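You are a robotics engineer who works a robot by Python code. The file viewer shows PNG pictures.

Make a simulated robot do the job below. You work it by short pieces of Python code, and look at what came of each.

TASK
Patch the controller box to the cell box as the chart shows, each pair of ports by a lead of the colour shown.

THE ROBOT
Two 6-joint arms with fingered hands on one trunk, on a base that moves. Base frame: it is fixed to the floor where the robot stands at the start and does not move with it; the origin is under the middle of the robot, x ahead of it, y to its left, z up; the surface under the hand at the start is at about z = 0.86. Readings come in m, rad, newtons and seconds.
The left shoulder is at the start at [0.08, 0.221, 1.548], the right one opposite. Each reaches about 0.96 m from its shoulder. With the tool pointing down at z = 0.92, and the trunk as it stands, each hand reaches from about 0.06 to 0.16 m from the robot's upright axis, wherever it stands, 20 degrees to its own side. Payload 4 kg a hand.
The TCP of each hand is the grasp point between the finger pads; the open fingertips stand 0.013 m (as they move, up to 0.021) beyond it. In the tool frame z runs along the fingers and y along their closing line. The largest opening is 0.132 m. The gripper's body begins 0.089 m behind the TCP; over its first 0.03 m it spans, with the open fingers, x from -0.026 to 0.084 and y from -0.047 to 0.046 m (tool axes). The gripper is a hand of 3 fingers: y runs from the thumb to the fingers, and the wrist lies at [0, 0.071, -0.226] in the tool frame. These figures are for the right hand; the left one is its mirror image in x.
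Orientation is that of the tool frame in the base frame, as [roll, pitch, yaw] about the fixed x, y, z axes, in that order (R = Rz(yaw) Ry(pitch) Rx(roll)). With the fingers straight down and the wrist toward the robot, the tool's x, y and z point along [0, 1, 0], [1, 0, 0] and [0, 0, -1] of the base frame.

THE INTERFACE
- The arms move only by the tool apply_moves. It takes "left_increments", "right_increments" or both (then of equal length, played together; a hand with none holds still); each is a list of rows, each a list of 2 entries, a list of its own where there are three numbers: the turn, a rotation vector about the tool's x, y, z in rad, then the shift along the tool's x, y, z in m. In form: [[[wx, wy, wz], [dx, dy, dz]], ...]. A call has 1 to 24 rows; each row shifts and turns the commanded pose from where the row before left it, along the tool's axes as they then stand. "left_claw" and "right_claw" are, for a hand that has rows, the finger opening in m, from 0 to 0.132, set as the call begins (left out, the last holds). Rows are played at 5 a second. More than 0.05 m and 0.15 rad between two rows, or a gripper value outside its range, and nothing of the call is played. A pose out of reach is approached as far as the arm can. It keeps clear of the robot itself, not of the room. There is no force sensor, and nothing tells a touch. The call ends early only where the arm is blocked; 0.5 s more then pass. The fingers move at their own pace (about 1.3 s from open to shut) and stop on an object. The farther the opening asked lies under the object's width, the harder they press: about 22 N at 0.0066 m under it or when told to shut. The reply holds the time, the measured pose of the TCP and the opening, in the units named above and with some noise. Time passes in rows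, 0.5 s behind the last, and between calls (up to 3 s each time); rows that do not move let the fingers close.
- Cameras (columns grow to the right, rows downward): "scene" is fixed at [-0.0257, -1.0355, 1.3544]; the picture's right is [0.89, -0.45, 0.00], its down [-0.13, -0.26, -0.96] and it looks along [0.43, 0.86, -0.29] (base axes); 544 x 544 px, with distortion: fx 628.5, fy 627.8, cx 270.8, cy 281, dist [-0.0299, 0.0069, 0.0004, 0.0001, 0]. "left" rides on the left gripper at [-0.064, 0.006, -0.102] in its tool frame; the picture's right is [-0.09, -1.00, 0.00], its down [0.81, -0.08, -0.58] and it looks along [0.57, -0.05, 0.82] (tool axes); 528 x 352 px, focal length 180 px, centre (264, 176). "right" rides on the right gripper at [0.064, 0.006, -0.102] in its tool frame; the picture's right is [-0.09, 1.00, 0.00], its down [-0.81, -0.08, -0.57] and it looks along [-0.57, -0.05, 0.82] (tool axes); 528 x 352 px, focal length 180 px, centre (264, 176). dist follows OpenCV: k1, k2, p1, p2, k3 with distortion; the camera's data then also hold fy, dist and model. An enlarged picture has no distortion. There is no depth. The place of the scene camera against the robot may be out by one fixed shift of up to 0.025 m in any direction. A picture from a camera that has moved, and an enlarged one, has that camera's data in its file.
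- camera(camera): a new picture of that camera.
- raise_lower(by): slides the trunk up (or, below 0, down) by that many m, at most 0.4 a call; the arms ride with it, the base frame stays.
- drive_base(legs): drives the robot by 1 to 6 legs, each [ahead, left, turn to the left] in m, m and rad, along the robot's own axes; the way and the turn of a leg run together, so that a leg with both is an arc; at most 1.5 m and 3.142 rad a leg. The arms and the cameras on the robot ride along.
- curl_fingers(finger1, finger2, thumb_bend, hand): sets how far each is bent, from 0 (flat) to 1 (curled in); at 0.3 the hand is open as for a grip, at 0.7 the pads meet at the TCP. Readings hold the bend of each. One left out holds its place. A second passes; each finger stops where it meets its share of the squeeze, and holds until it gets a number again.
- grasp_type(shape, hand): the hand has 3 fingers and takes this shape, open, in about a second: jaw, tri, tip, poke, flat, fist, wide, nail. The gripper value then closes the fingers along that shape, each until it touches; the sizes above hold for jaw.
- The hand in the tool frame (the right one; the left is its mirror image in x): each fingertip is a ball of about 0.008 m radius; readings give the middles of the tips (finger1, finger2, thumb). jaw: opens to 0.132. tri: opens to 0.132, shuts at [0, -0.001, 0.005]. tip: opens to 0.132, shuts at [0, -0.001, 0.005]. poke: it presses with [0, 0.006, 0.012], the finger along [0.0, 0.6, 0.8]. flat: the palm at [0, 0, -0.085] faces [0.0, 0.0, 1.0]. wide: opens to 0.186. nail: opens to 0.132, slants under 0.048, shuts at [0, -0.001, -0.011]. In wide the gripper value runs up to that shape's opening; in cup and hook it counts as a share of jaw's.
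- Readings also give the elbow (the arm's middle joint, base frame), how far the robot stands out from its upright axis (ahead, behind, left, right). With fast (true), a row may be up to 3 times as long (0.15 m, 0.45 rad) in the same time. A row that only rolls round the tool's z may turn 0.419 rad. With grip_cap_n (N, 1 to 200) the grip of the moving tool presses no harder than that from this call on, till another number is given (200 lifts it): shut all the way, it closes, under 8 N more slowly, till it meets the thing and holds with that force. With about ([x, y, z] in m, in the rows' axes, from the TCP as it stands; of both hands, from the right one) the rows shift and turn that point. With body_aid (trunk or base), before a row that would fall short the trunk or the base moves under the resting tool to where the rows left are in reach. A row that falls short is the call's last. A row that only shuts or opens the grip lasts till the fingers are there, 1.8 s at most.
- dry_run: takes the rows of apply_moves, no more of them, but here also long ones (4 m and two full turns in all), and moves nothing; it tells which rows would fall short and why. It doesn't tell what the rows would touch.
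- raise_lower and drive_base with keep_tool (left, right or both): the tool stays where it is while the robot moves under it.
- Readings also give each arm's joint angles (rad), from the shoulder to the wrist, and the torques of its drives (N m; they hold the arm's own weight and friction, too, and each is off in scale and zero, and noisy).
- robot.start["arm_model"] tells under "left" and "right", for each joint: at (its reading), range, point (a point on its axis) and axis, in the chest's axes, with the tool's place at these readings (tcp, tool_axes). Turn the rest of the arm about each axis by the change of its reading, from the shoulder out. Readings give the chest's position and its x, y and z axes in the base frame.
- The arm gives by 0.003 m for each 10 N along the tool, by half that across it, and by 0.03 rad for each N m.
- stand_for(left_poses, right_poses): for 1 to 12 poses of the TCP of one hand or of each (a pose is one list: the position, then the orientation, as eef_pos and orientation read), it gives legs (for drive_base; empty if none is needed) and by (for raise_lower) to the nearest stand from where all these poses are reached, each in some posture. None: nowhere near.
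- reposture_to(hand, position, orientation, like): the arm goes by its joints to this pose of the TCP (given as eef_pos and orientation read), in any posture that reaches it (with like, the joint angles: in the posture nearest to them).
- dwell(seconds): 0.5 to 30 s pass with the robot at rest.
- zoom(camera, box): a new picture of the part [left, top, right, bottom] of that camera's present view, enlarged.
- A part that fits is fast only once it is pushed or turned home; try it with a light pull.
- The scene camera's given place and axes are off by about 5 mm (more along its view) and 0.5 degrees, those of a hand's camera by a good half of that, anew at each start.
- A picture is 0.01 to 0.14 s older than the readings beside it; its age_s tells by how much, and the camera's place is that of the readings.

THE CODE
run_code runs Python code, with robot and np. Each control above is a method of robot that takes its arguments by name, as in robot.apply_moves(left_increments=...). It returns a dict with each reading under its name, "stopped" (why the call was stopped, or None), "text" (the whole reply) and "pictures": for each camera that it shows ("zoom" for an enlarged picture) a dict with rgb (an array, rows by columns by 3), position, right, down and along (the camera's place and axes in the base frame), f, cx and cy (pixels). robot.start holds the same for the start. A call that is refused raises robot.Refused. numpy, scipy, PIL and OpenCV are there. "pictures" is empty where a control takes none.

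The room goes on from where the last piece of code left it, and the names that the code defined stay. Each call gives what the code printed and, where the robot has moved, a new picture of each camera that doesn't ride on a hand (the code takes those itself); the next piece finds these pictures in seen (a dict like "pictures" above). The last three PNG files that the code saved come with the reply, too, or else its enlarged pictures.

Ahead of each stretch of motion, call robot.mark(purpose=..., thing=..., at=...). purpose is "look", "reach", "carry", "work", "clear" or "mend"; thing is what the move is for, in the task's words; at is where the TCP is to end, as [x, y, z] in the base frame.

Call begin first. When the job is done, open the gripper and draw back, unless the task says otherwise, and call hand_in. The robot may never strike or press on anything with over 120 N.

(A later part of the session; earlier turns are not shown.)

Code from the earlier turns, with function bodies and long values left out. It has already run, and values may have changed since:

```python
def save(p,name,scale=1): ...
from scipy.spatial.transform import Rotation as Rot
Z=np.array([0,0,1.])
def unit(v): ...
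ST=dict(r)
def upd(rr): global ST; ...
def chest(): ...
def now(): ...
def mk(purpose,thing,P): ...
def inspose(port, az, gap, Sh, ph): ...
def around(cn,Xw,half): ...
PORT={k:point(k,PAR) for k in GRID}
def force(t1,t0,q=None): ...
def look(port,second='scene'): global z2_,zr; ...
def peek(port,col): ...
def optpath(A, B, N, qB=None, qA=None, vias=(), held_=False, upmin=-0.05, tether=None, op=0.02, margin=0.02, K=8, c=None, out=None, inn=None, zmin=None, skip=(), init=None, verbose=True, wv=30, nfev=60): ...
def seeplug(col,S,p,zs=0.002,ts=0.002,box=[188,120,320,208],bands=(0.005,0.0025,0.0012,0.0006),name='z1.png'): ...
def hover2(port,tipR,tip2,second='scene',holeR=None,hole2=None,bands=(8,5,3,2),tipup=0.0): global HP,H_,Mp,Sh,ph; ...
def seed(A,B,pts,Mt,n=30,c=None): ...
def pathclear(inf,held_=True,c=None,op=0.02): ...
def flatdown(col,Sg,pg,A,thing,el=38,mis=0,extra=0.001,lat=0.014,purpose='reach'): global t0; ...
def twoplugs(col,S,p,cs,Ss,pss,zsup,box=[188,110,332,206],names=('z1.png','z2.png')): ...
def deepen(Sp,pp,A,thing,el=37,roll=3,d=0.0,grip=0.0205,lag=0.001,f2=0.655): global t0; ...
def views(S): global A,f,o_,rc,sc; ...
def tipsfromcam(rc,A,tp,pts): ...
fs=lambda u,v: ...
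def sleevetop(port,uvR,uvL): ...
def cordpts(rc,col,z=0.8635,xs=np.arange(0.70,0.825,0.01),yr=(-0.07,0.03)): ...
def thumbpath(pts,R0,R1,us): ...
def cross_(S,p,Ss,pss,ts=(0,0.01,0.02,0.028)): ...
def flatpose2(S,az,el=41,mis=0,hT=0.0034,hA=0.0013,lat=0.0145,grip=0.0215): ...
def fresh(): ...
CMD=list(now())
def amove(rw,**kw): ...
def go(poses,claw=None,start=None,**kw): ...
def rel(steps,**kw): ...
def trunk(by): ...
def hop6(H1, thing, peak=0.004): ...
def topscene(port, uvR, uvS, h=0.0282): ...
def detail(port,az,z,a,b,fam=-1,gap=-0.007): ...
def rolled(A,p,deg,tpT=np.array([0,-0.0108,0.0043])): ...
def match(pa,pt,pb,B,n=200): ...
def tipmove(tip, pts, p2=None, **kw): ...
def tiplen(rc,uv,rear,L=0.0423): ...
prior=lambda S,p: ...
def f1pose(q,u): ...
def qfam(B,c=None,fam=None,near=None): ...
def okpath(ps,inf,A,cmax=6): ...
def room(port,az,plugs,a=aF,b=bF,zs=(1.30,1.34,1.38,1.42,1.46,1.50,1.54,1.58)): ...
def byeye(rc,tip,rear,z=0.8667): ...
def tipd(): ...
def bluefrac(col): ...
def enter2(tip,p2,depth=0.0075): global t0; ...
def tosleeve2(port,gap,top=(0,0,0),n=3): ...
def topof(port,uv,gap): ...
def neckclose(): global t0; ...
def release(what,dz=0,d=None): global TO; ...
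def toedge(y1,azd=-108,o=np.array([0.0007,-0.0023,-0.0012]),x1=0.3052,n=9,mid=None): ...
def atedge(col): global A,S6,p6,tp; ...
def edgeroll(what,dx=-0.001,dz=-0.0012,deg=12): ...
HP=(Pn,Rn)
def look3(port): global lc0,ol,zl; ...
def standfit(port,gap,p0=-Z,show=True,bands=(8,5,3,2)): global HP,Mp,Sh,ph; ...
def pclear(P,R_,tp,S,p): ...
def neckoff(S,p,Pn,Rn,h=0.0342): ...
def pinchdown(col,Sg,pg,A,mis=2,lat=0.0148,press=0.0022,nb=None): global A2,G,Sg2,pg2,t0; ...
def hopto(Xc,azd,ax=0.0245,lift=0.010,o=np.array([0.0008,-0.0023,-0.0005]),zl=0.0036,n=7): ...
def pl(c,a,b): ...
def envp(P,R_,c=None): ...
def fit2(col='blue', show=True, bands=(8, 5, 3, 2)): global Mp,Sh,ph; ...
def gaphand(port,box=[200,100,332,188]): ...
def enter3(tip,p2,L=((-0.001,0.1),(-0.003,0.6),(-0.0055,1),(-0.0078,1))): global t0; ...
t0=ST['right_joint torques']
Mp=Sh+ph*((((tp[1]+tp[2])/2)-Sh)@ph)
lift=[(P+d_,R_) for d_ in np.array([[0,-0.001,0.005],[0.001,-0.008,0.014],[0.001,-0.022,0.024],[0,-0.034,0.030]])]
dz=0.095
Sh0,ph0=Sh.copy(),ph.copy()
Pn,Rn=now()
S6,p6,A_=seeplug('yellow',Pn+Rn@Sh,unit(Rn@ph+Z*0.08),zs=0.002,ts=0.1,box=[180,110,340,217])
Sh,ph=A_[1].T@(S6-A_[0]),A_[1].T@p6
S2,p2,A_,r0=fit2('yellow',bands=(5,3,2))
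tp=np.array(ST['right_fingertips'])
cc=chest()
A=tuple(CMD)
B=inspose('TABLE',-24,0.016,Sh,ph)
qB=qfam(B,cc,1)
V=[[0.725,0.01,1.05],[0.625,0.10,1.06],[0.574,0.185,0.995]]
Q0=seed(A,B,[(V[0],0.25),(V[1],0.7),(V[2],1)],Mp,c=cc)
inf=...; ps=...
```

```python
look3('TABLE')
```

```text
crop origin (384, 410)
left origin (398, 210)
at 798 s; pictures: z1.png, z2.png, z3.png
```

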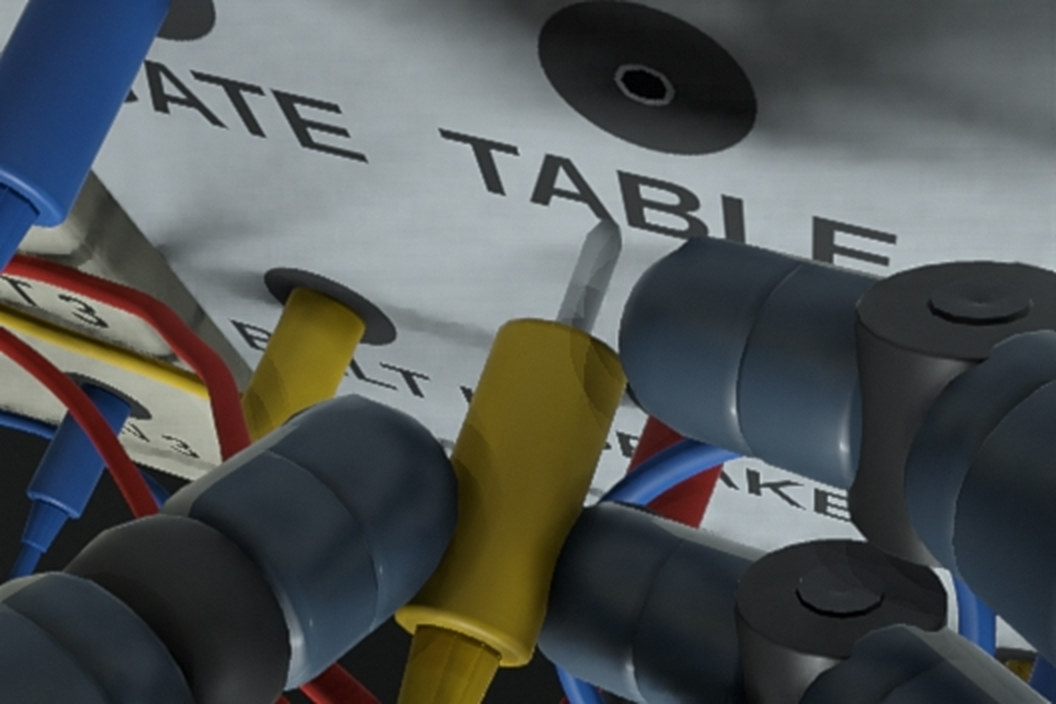

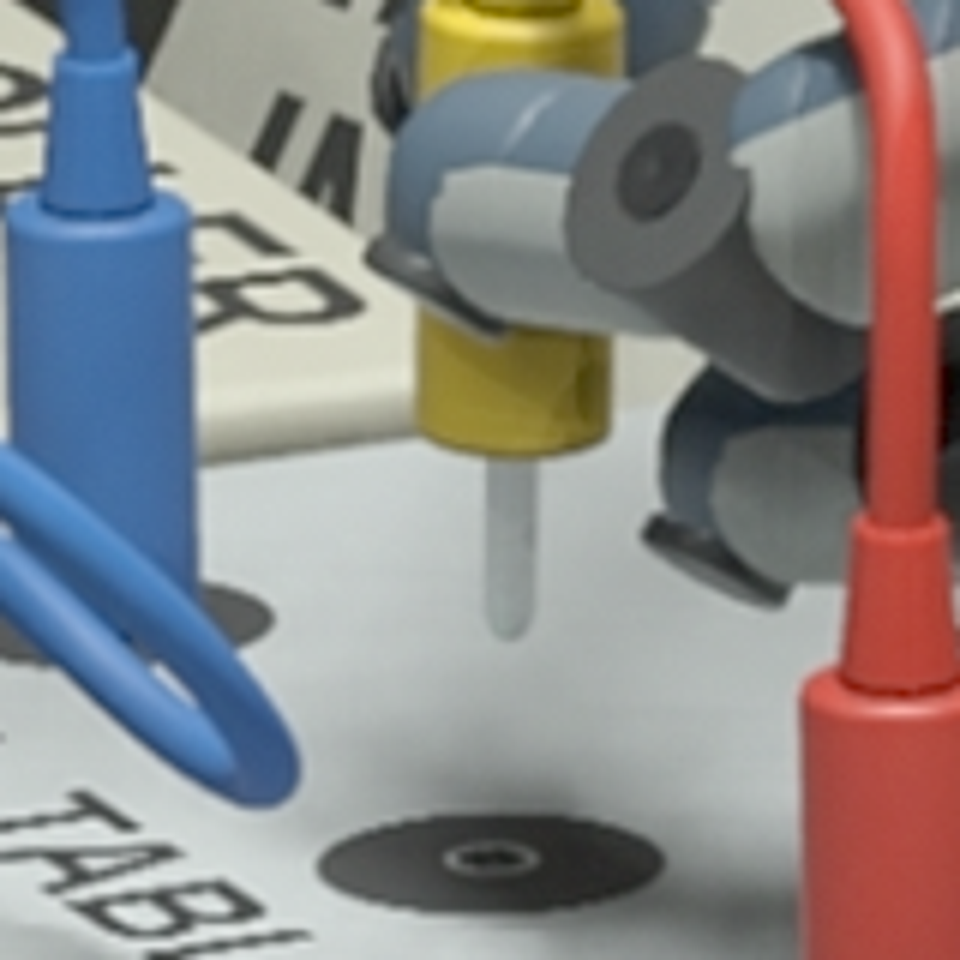

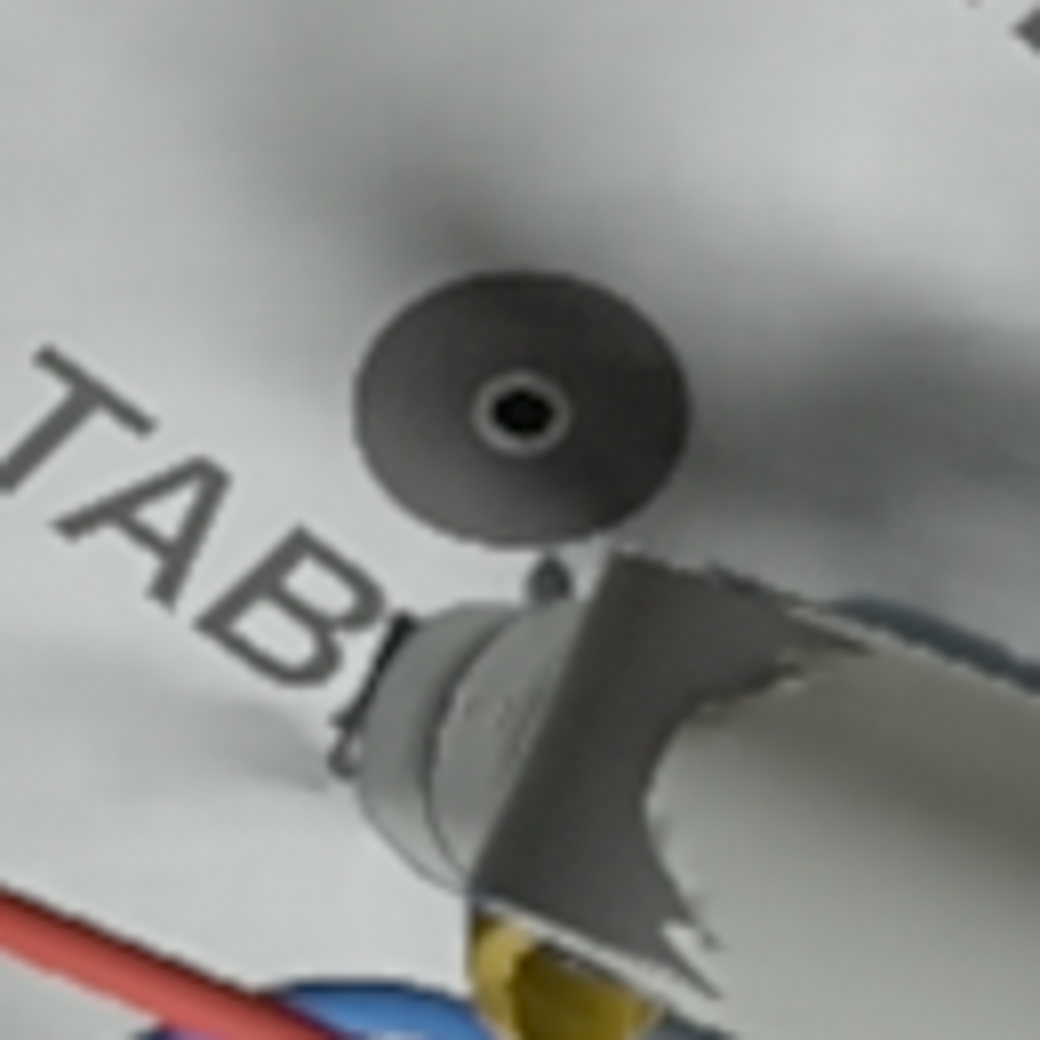

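```python
tip,p2=hover2('TABLE',(610,221),(384+510/3,410+641/3))
H=PORT['TABLE'];Pn,Rn=HP;print(np.round((Pn+np.array(ST['right_fingertips'])@Rn.T-H)*1e3).tolist())
R1=Rot.from_rotvec(np.cross(p2,-Z)).as_matrix()@Rn
for y in(0.021,0.017,0.015,0.013,0.011):
    X=R1@(np.array([0.012,y,0.0052])-Sh);print(y,np.round(X*1e3,1),'radial %.1f'%(np.linalg.norm(X[:2])*1e3))
```

```text
ports ['BELT L', 'GATE', 'TABLE', 'LAMP', 'SUPPLY 3'] [ 0.0005 -0.001   0.0008  0.0008  0.      0.0013] res 0.8
tip by eye [ 0.5416 -2.2626 15.169 ] 0.1
tip [ 0.5148 -2.2579 14.9434] p [-0.0109  0.0487 -0.9988] fit 0.14 [[32, 7, 28], [21, 0, 37]] d,grip,angle [-1.  19.6 44.2] finger 1 over shoulder -7.8
[[12.0, -17.0, 29.0], [-6.0, -14.0, 47.0], [6.0, 8.0, 50.0]]
0.021 [ 11.1 -14.4   0.8] radial 18.2
0.017 [ 11.6 -10.8   2.3] radial 15.8
0.015 [11.8 -8.9  3.1] radial 14.8
0.013 [12.  -7.1  3.9] radial 14.0
0.011 [12.3 -5.2  4.6] radial 13.3
at 798 s; pictures: z1.png, z2.png
```

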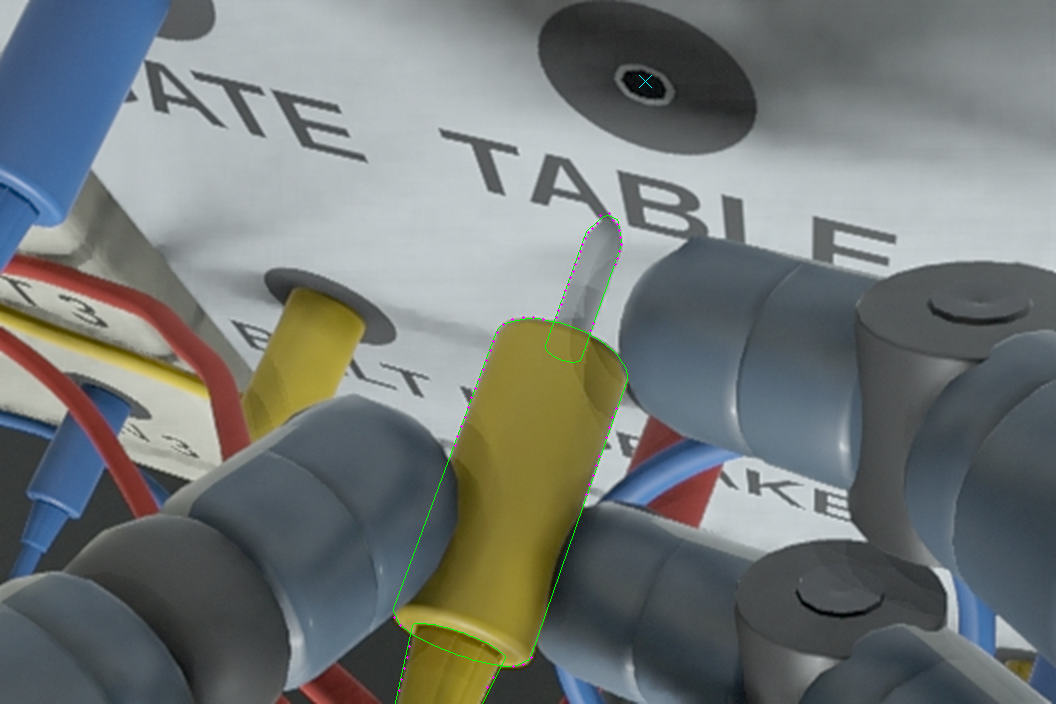

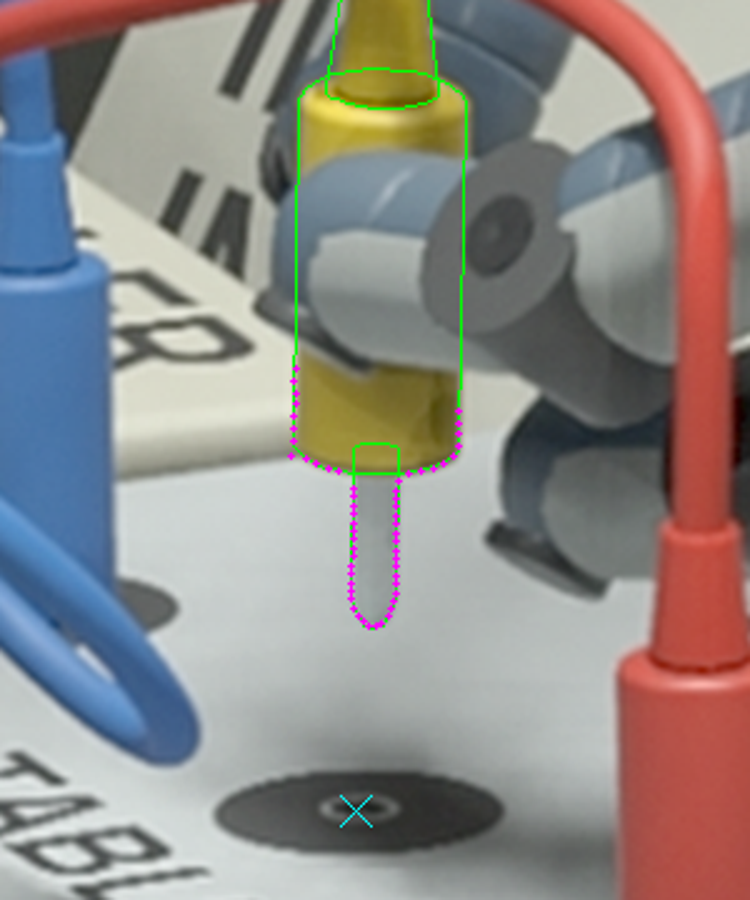

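```python
mk('work','plug into TABLE',CMD[0]-Z*0.022)
r=upd(robot.curl_fingers(finger1=0.648,hand='right'));print(r['right_fingertips'],r['right_bend'])
tip=tipmove(tip,[tip*[0.6,0.6,0.72],tip*[0.2,0.2,0.4],(0,0,0.003)],p2);print(tipd())
```

```text
[[0.0118, 0.0181, 0.005], [-0.0116, 0.0089, 0.0022], [0.0004, -0.0125, 0.0046]] [0.64, 0.7, 0.69]
t 800.6 err [ 0.1 -2.7  0.3] to CMD [ 0.1 -2.7  0.3] [ 0.005 -0.006  0.002] cz 1.4271
[[0.0118, 0.0181, 0.005], [-0.0114, 0.0123, 0.0039], [-0.0007, -0.0092, 0.003]]
24.032269971852426
at 801 s; pictures: scene
```

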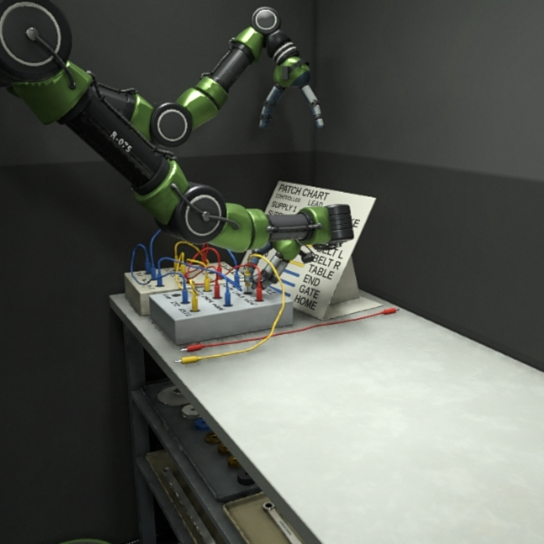

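```python
look('TABLE')
```

```text
crop origin (384, 410)
at 801 s; pictures: z1.png, z2.png
```

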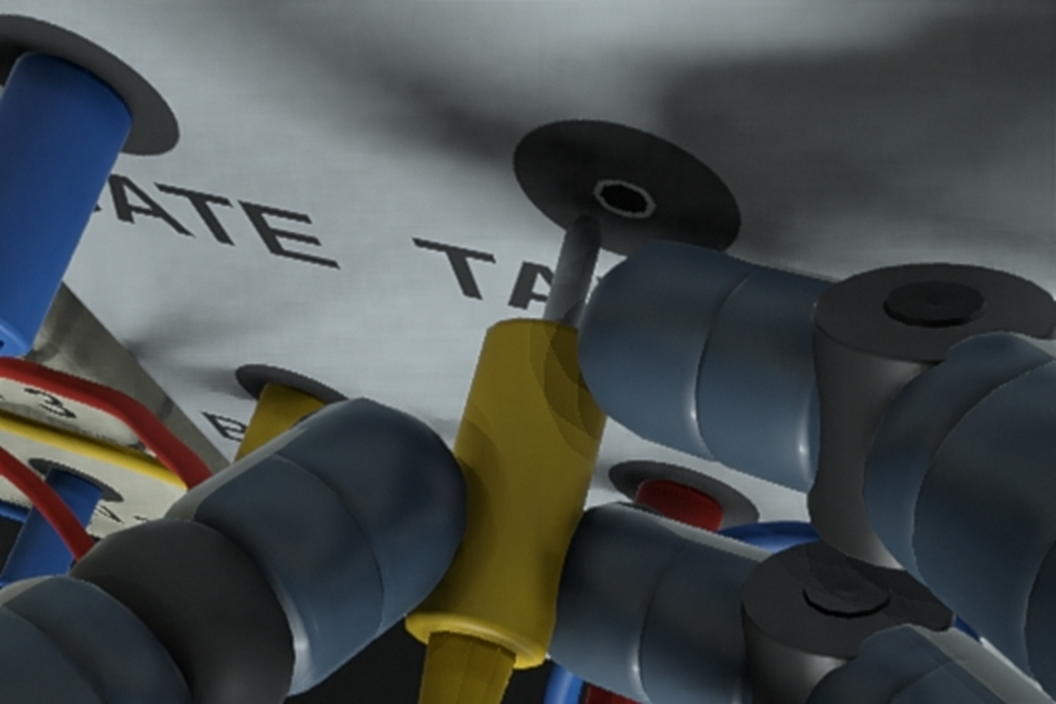

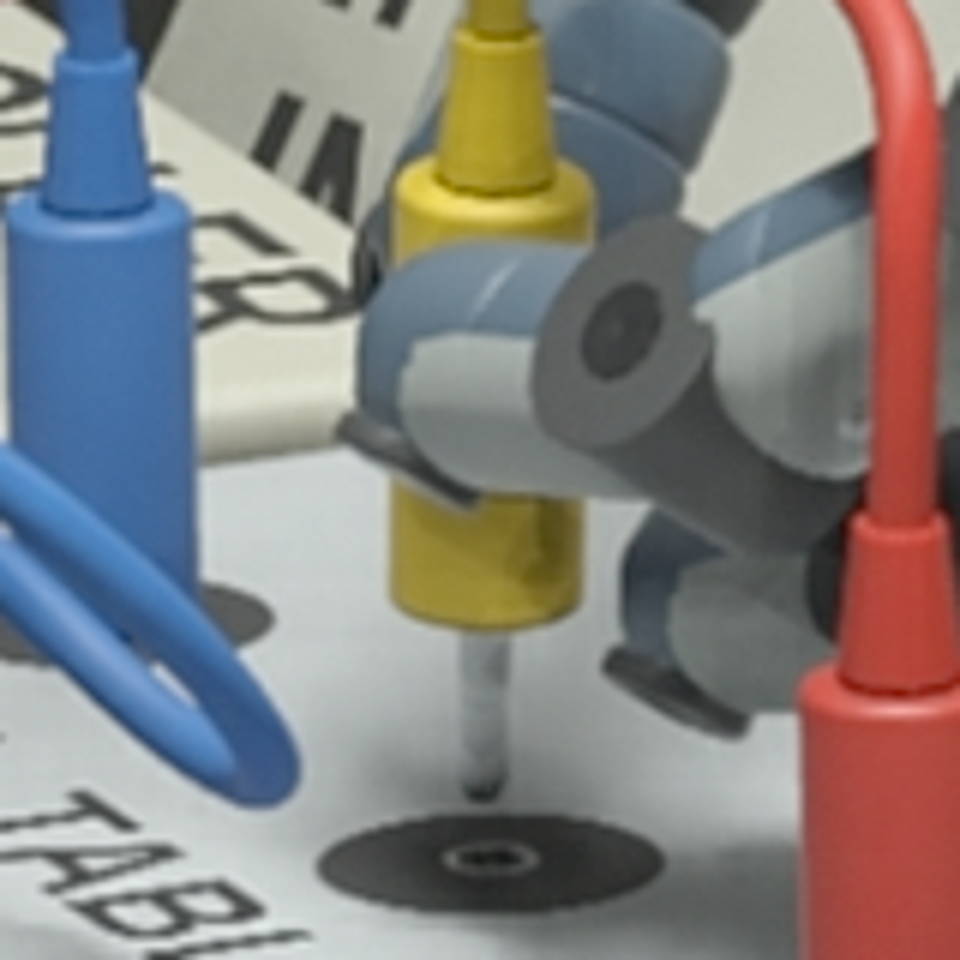

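```python
tip,p2=hover2('TABLE',(587,216),(384+481/3,410+801/3),bands=(14,8,5,3,2))
```

```text
ports ['GATE', 'TABLE', 'LAMP', 'SUPPLY 3'] [ 0.0009 -0.0007 -0.0006  0.0006  0.0002  0.0009] res 0.5
tip by eye [0.6999 2.5813 3.2391] 0.0
tip [0.6957 2.4881 2.9751] p [ 0.003   0.0877 -0.9961] fit 0.29 [[28, 6, 25], [19, 0, 36]] d,grip,angle [-1.  19.7 42. ] finger 1 over shoulder -5.5
at 801 s; pictures: z1.png, z2.png
```

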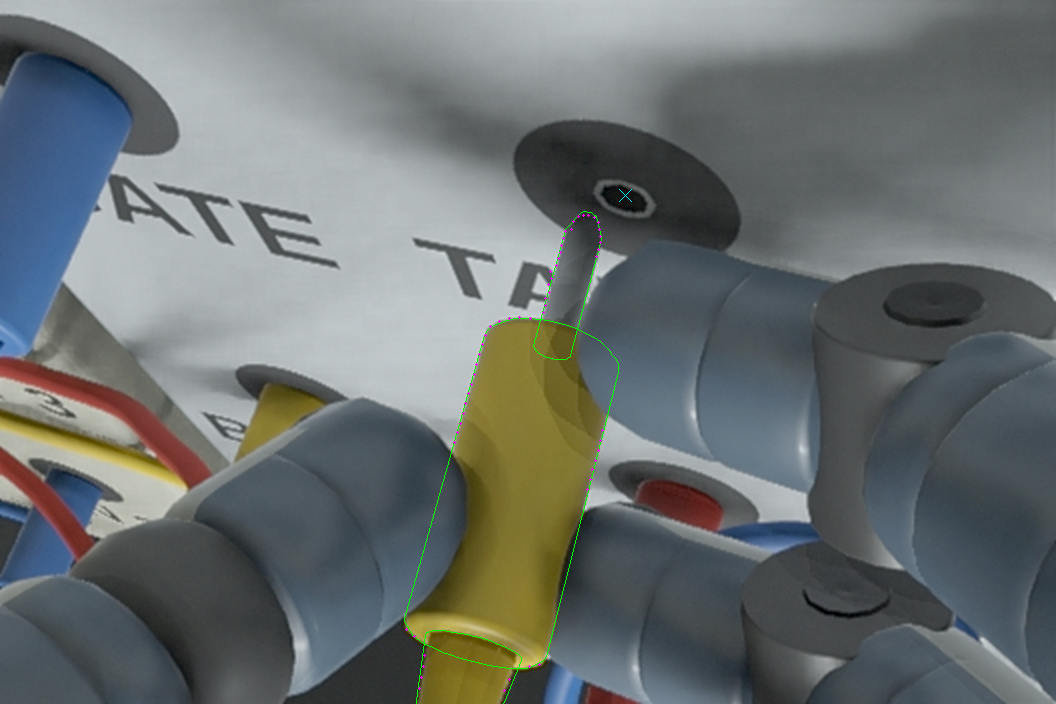

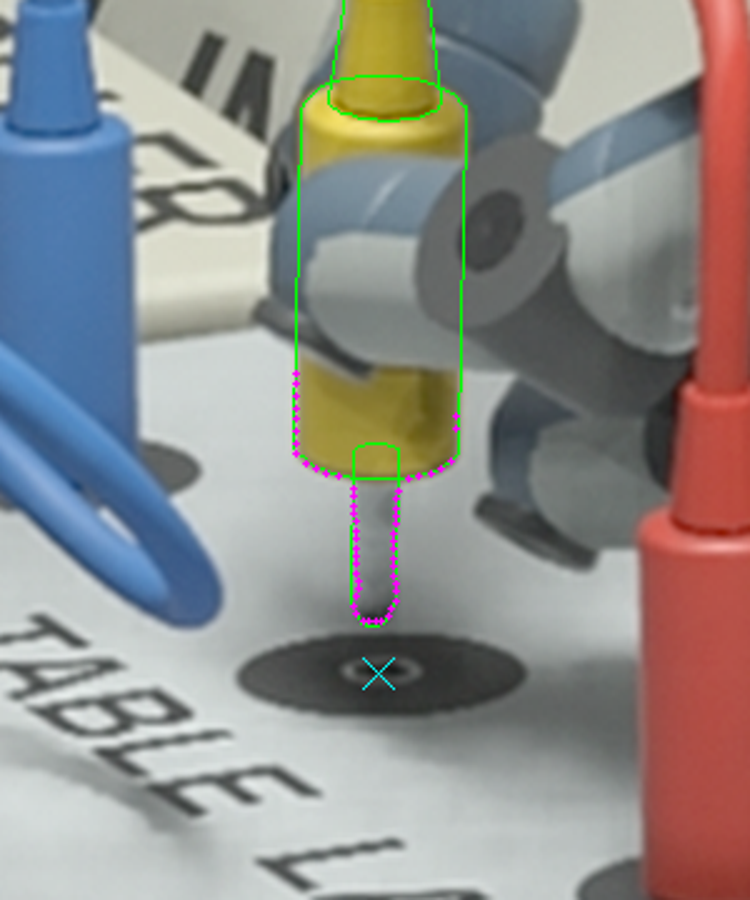

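```python
tip=tipmove(tip,[tip*[0.5,0.5,1],(0,0,0.0026),(0,0,0.002)],p2);print(tipd())
```

```text
t 802.5 err [ 0.  -4.1  0.4] to CMD [ 0.  -4.1  0.4] [-0.001 -0.004 -0.003] cz 1.4271
[[0.0118, 0.0181, 0.005], [-0.0114, 0.0123, 0.0039], [-0.0007, -0.0092, 0.003]]
24.032269971852426
at 802 s; pictures: scene
```

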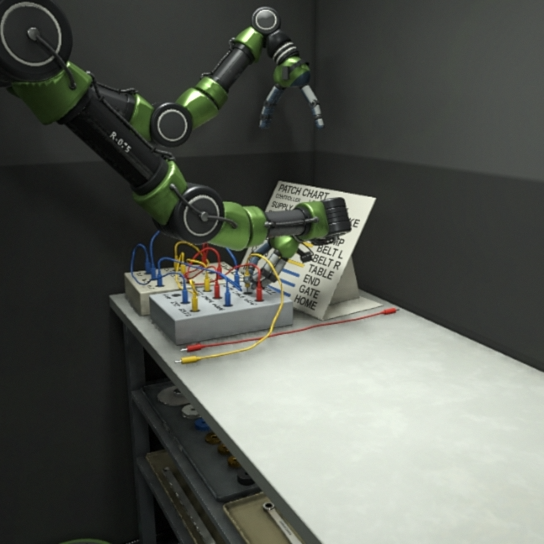

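```python
look('TABLE')
```

```text
crop origin (384, 410)
at 802 s; pictures: z1.png, z2.png
```

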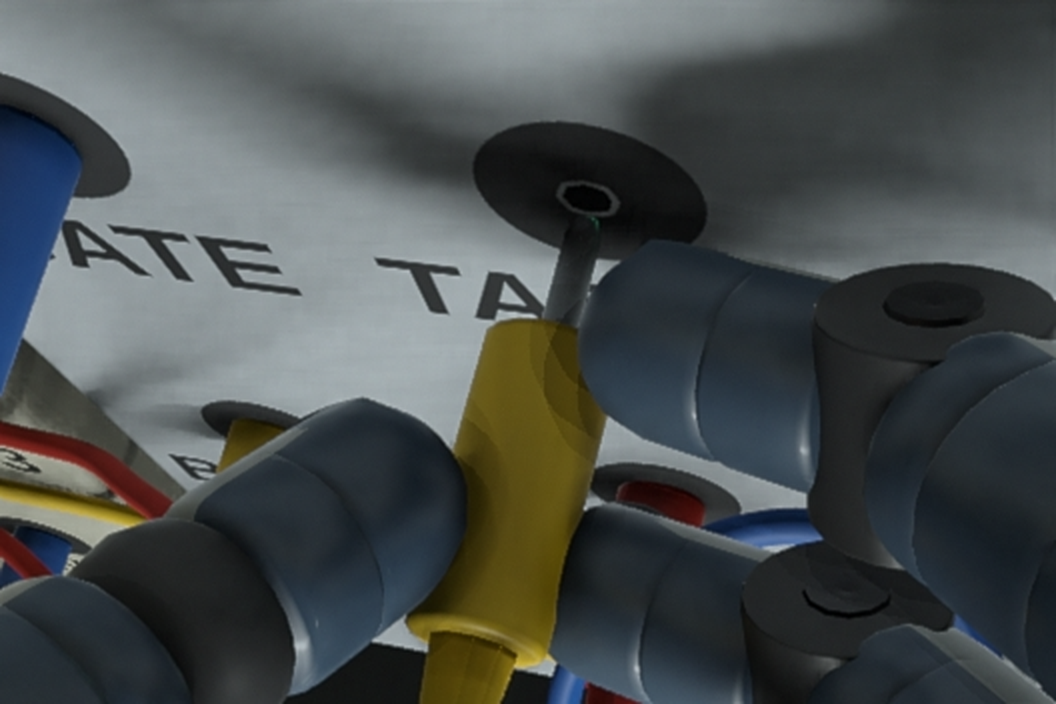

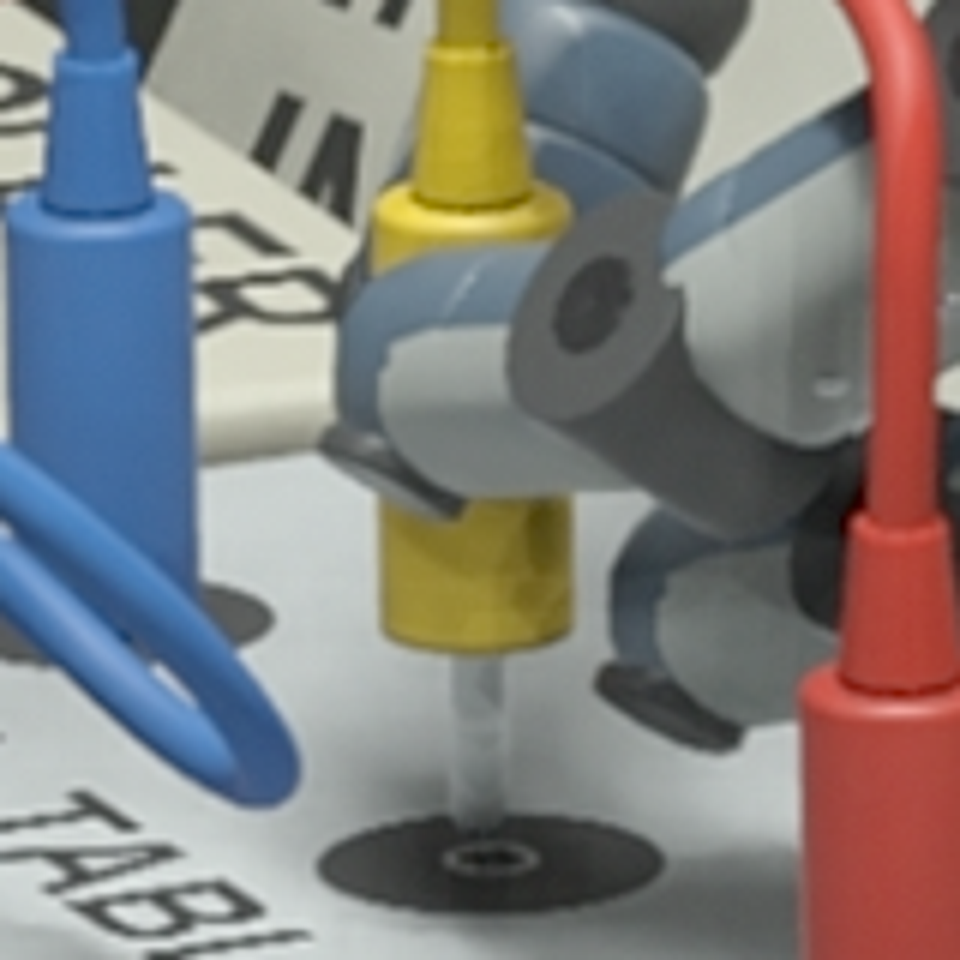

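```python
tip,p2=hover2('TABLE',(587,216),(384+479/3,410+839/3))
if np.linalg.norm(tip[:2])<0.0018 and abs(p2[2])>0.999: enter2(tip,p2,0.0075)
```

```text
ports ['GATE', 'TABLE', 'LAMP', 'SUPPLY 3'] [-0.0001 -0.0011 -0.0001  0.0007  0.      0.001 ] res 0.4
tip by eye [-0.7399 -0.132   1.6687] 0.0
tip [-0.7067 -0.2411  1.3154] p [-0.001  -0.0027 -1.    ] fit 0.22 [[27, 6, 24], [23, 0, 37]] d,grip,angle [-0.9 19.9 42. ] finger 1 over shoulder -5.3
t 803.9 err [ 0.4 -4.   2.2] to CMD [ 0.4 -4.   2.2] [-0.004 -0.003 -0.003] cz 1.4272
[[0.0118, 0.0181, 0.005], [-0.0114, 0.0123, 0.0039], [-0.0007, -0.0092, 0.003]] [ 0.4571  0.5075 -4.5448]
at 804 s; pictures: scene, z1.png, z2.png
```

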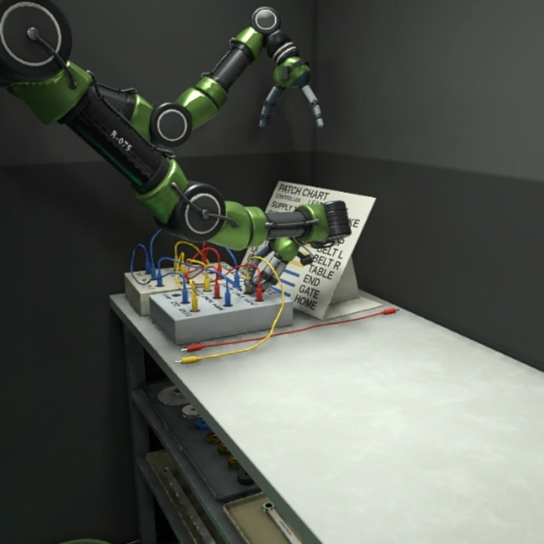

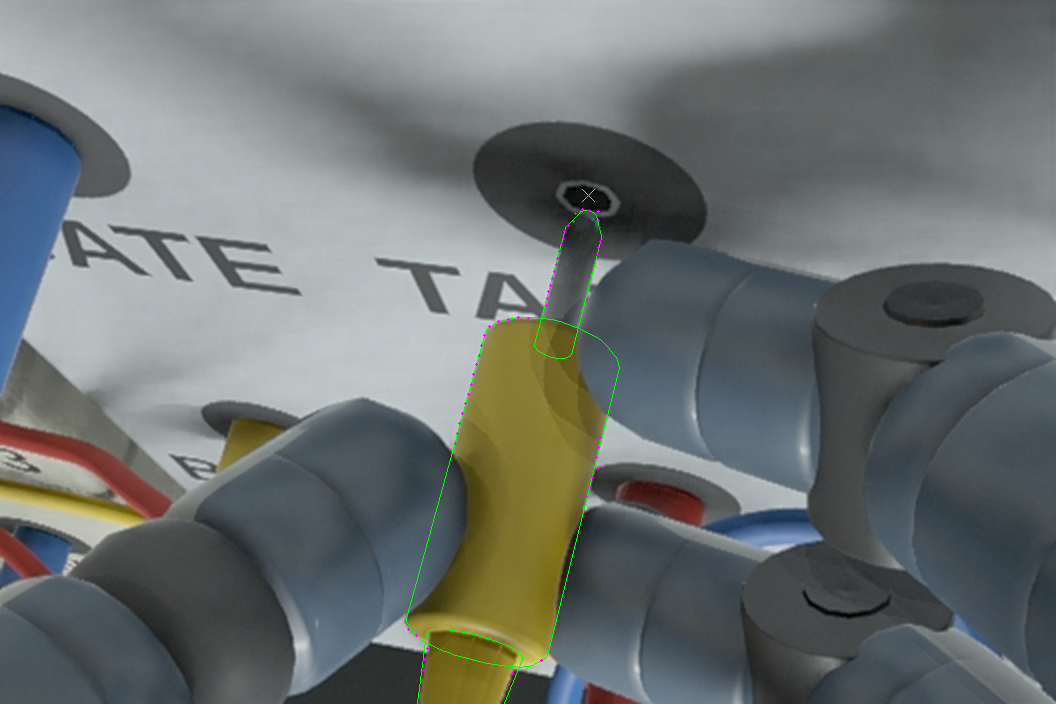

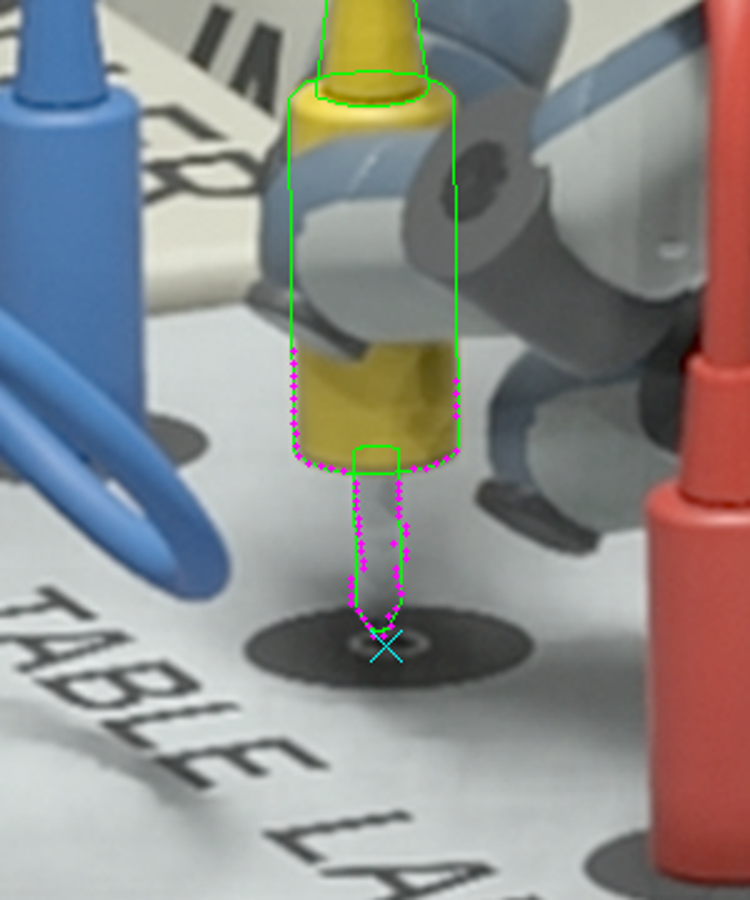

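```python
g=peek('TABLE','yellow')
```

```text
gap by scene [9.3, 9.3, 9.2] ring 0.93
at 804 s; pictures: z1.png, z2.png
```

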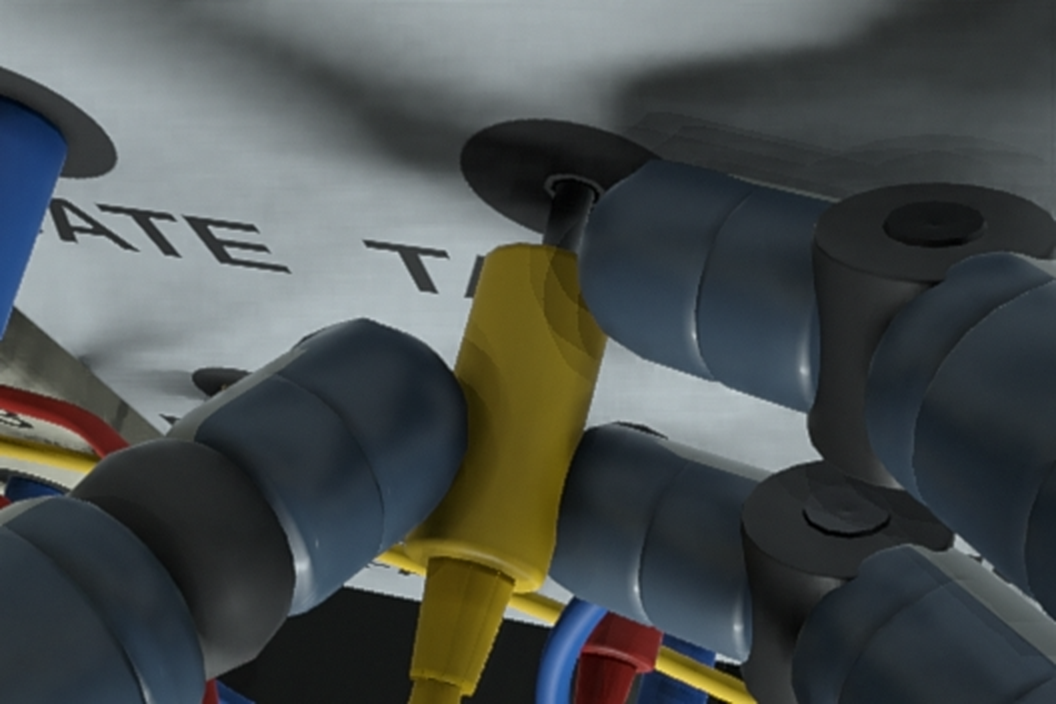

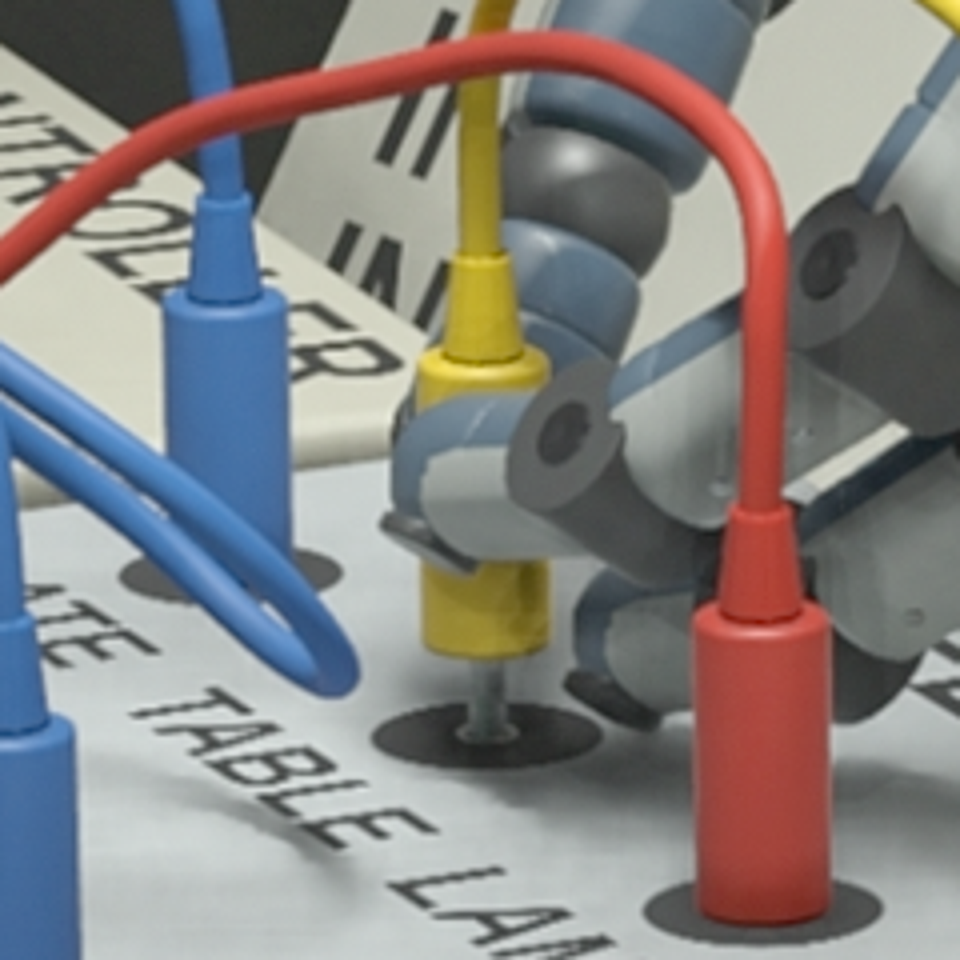

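```python
rel([[0,0,-0.0014],[0,0,-0.0014]]);print(force(ST['right_joint torques'],t0))
```

```text
t 804.6 None moved [ 0.0344  0.4799 -2.1461] asked [ 0.   0.  -2.8] to CMD [ 0.6 -2.9  1.5] [[0.0118, 0.0181, 0.005], [-0.0114, 0.0123, 0.0039], [-0.0007, -0.0092, 0.003]] [0.64, 0.68, 0.69]
[-0.1783  1.3198 -4.47  ]
at 805 s; pictures: scene, 3340_zoom.png, 3342_zoom.png, 3343_zoom.png
```

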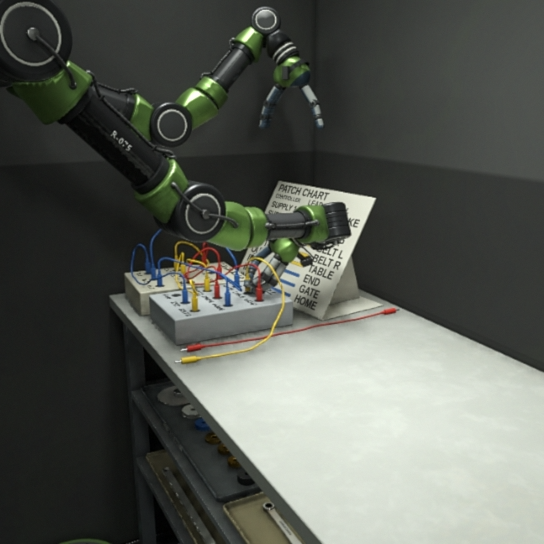

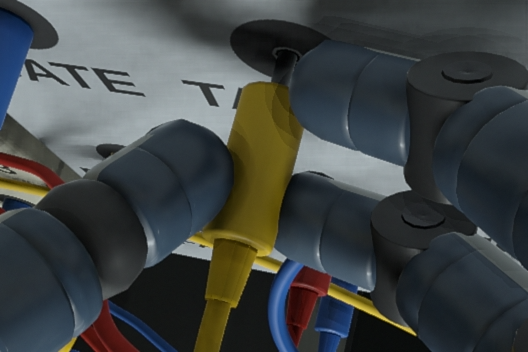

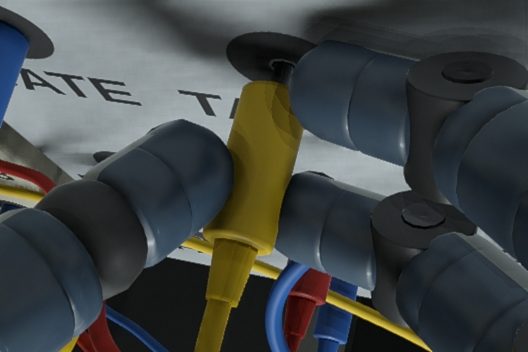

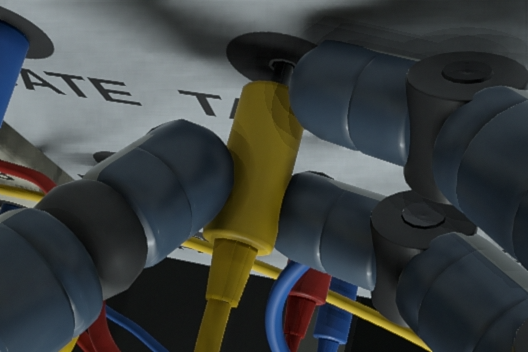

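```python
g=peek('TABLE','yellow')
```

```text
gap by scene [6.5, 6.4, 6.6] ring 0.72
at 805 s; pictures: z1.png, z2.png
```

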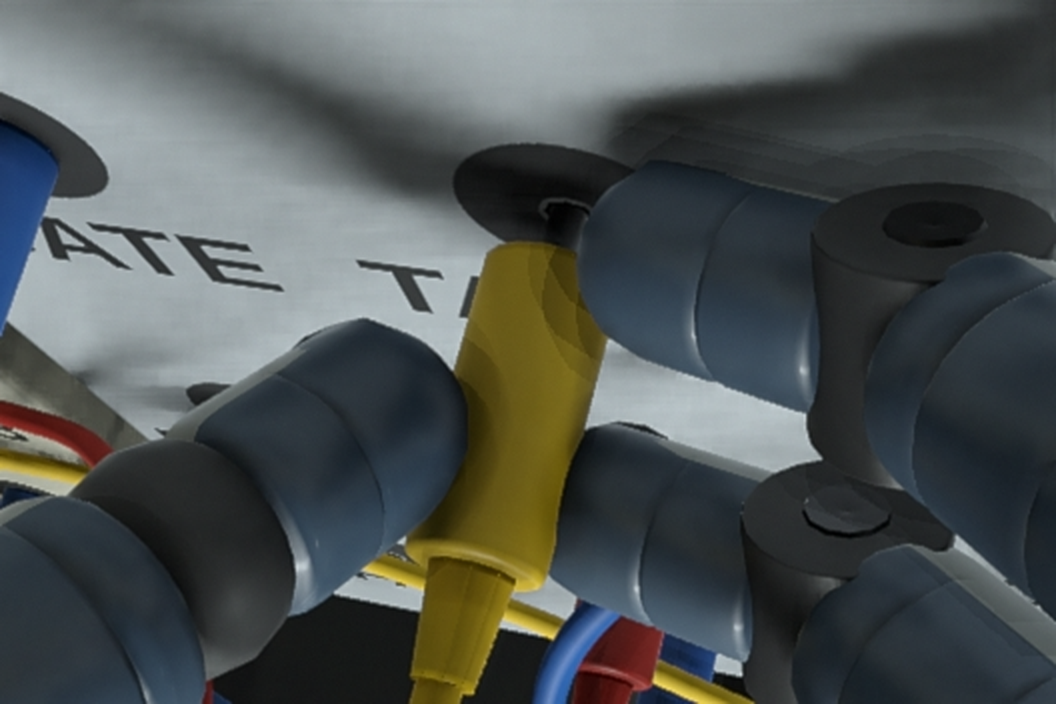

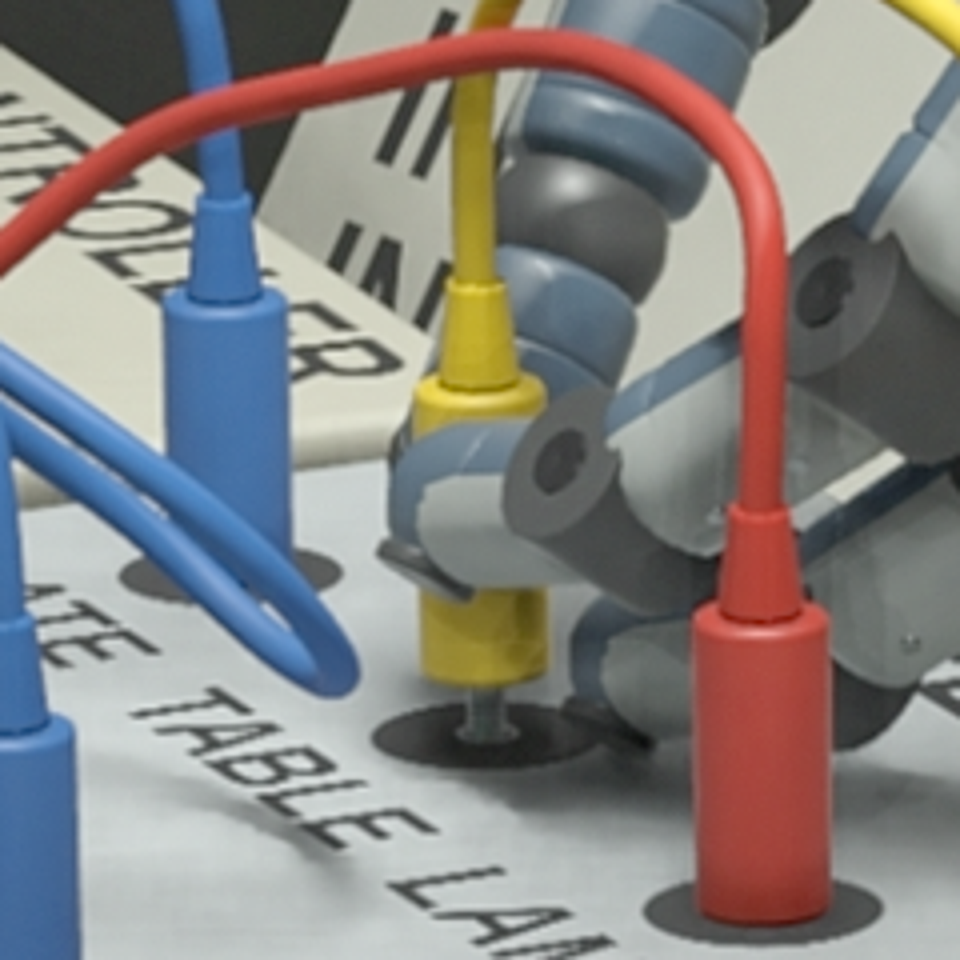

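```python
tosleeve2('TABLE',0.0088)
```

```text
ring not seen
shift [ 0.4516 -0.4475 16.0795] turn 4.9
t 806.1 err [ 1.  -3.8 -0.4] to CMD [ 1.  -3.8 -0.4] [-0.002  0.001 -0.004] cz 1.4271
at 806 s; pictures: scene, 3350_zoom.png, 3351_zoom.png, 3352_zoom.png
```

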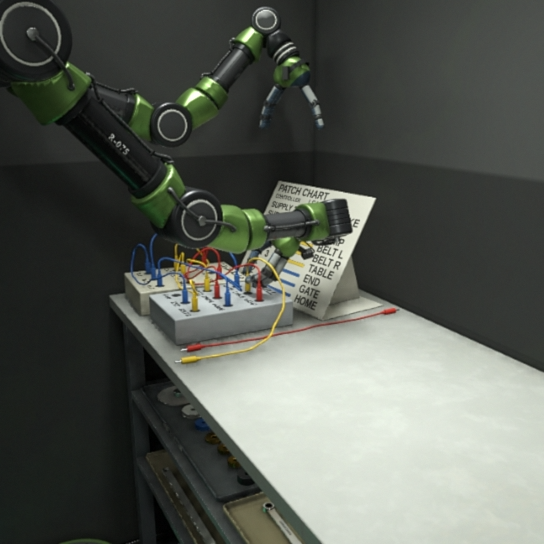

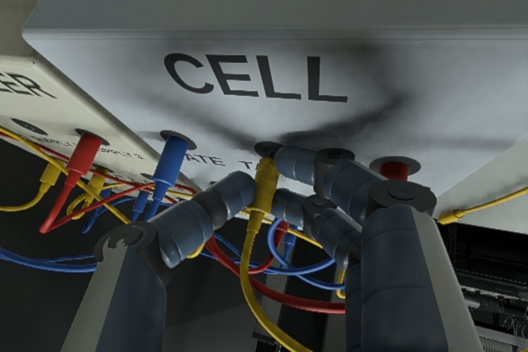

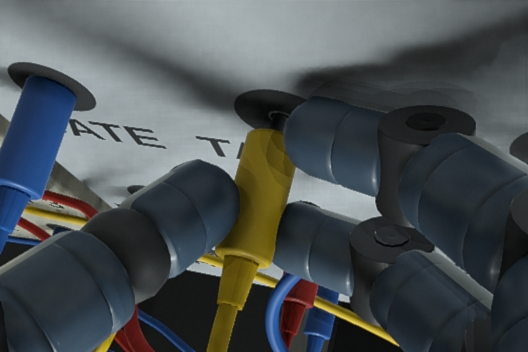

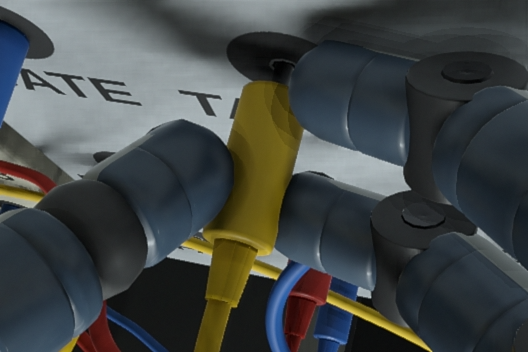

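```python
S2,p2=standfit('TABLE',0.0065,p0=-Z,bands=(10,6,3,2));Pn,Rn=HP;dv,u,n=neckoff(S2,p2,Pn,Rn);print(pclear(Pn,Rn,ST['right_fingertips'],S2,p2),u,n)
```

```text
rings 0.76 0.67 shoulder [0.1 0.2 6. ] p [ 0.0025 -0.0055 -1.    ] fit 0.30 [[55, 17, 15], [47, 5, 24], [20, 3, 9]] [-0.5 35.5 42.4]
[[13.1, -13.8, 23.1], [-6.4, -16.3, 36.6], [7.5, 23.0, 46.3]]
to go: along -0.1 across 1.4 up -1.8 line tilt 1.3
([5.1, 4.6, 11.9], np.float64(15.1)) [-0.5057 -0.8623  0.0257] [-0.8627  0.5057 -0.0049]
at 806 s; pictures: z1.png, z2.png, z3.png
```

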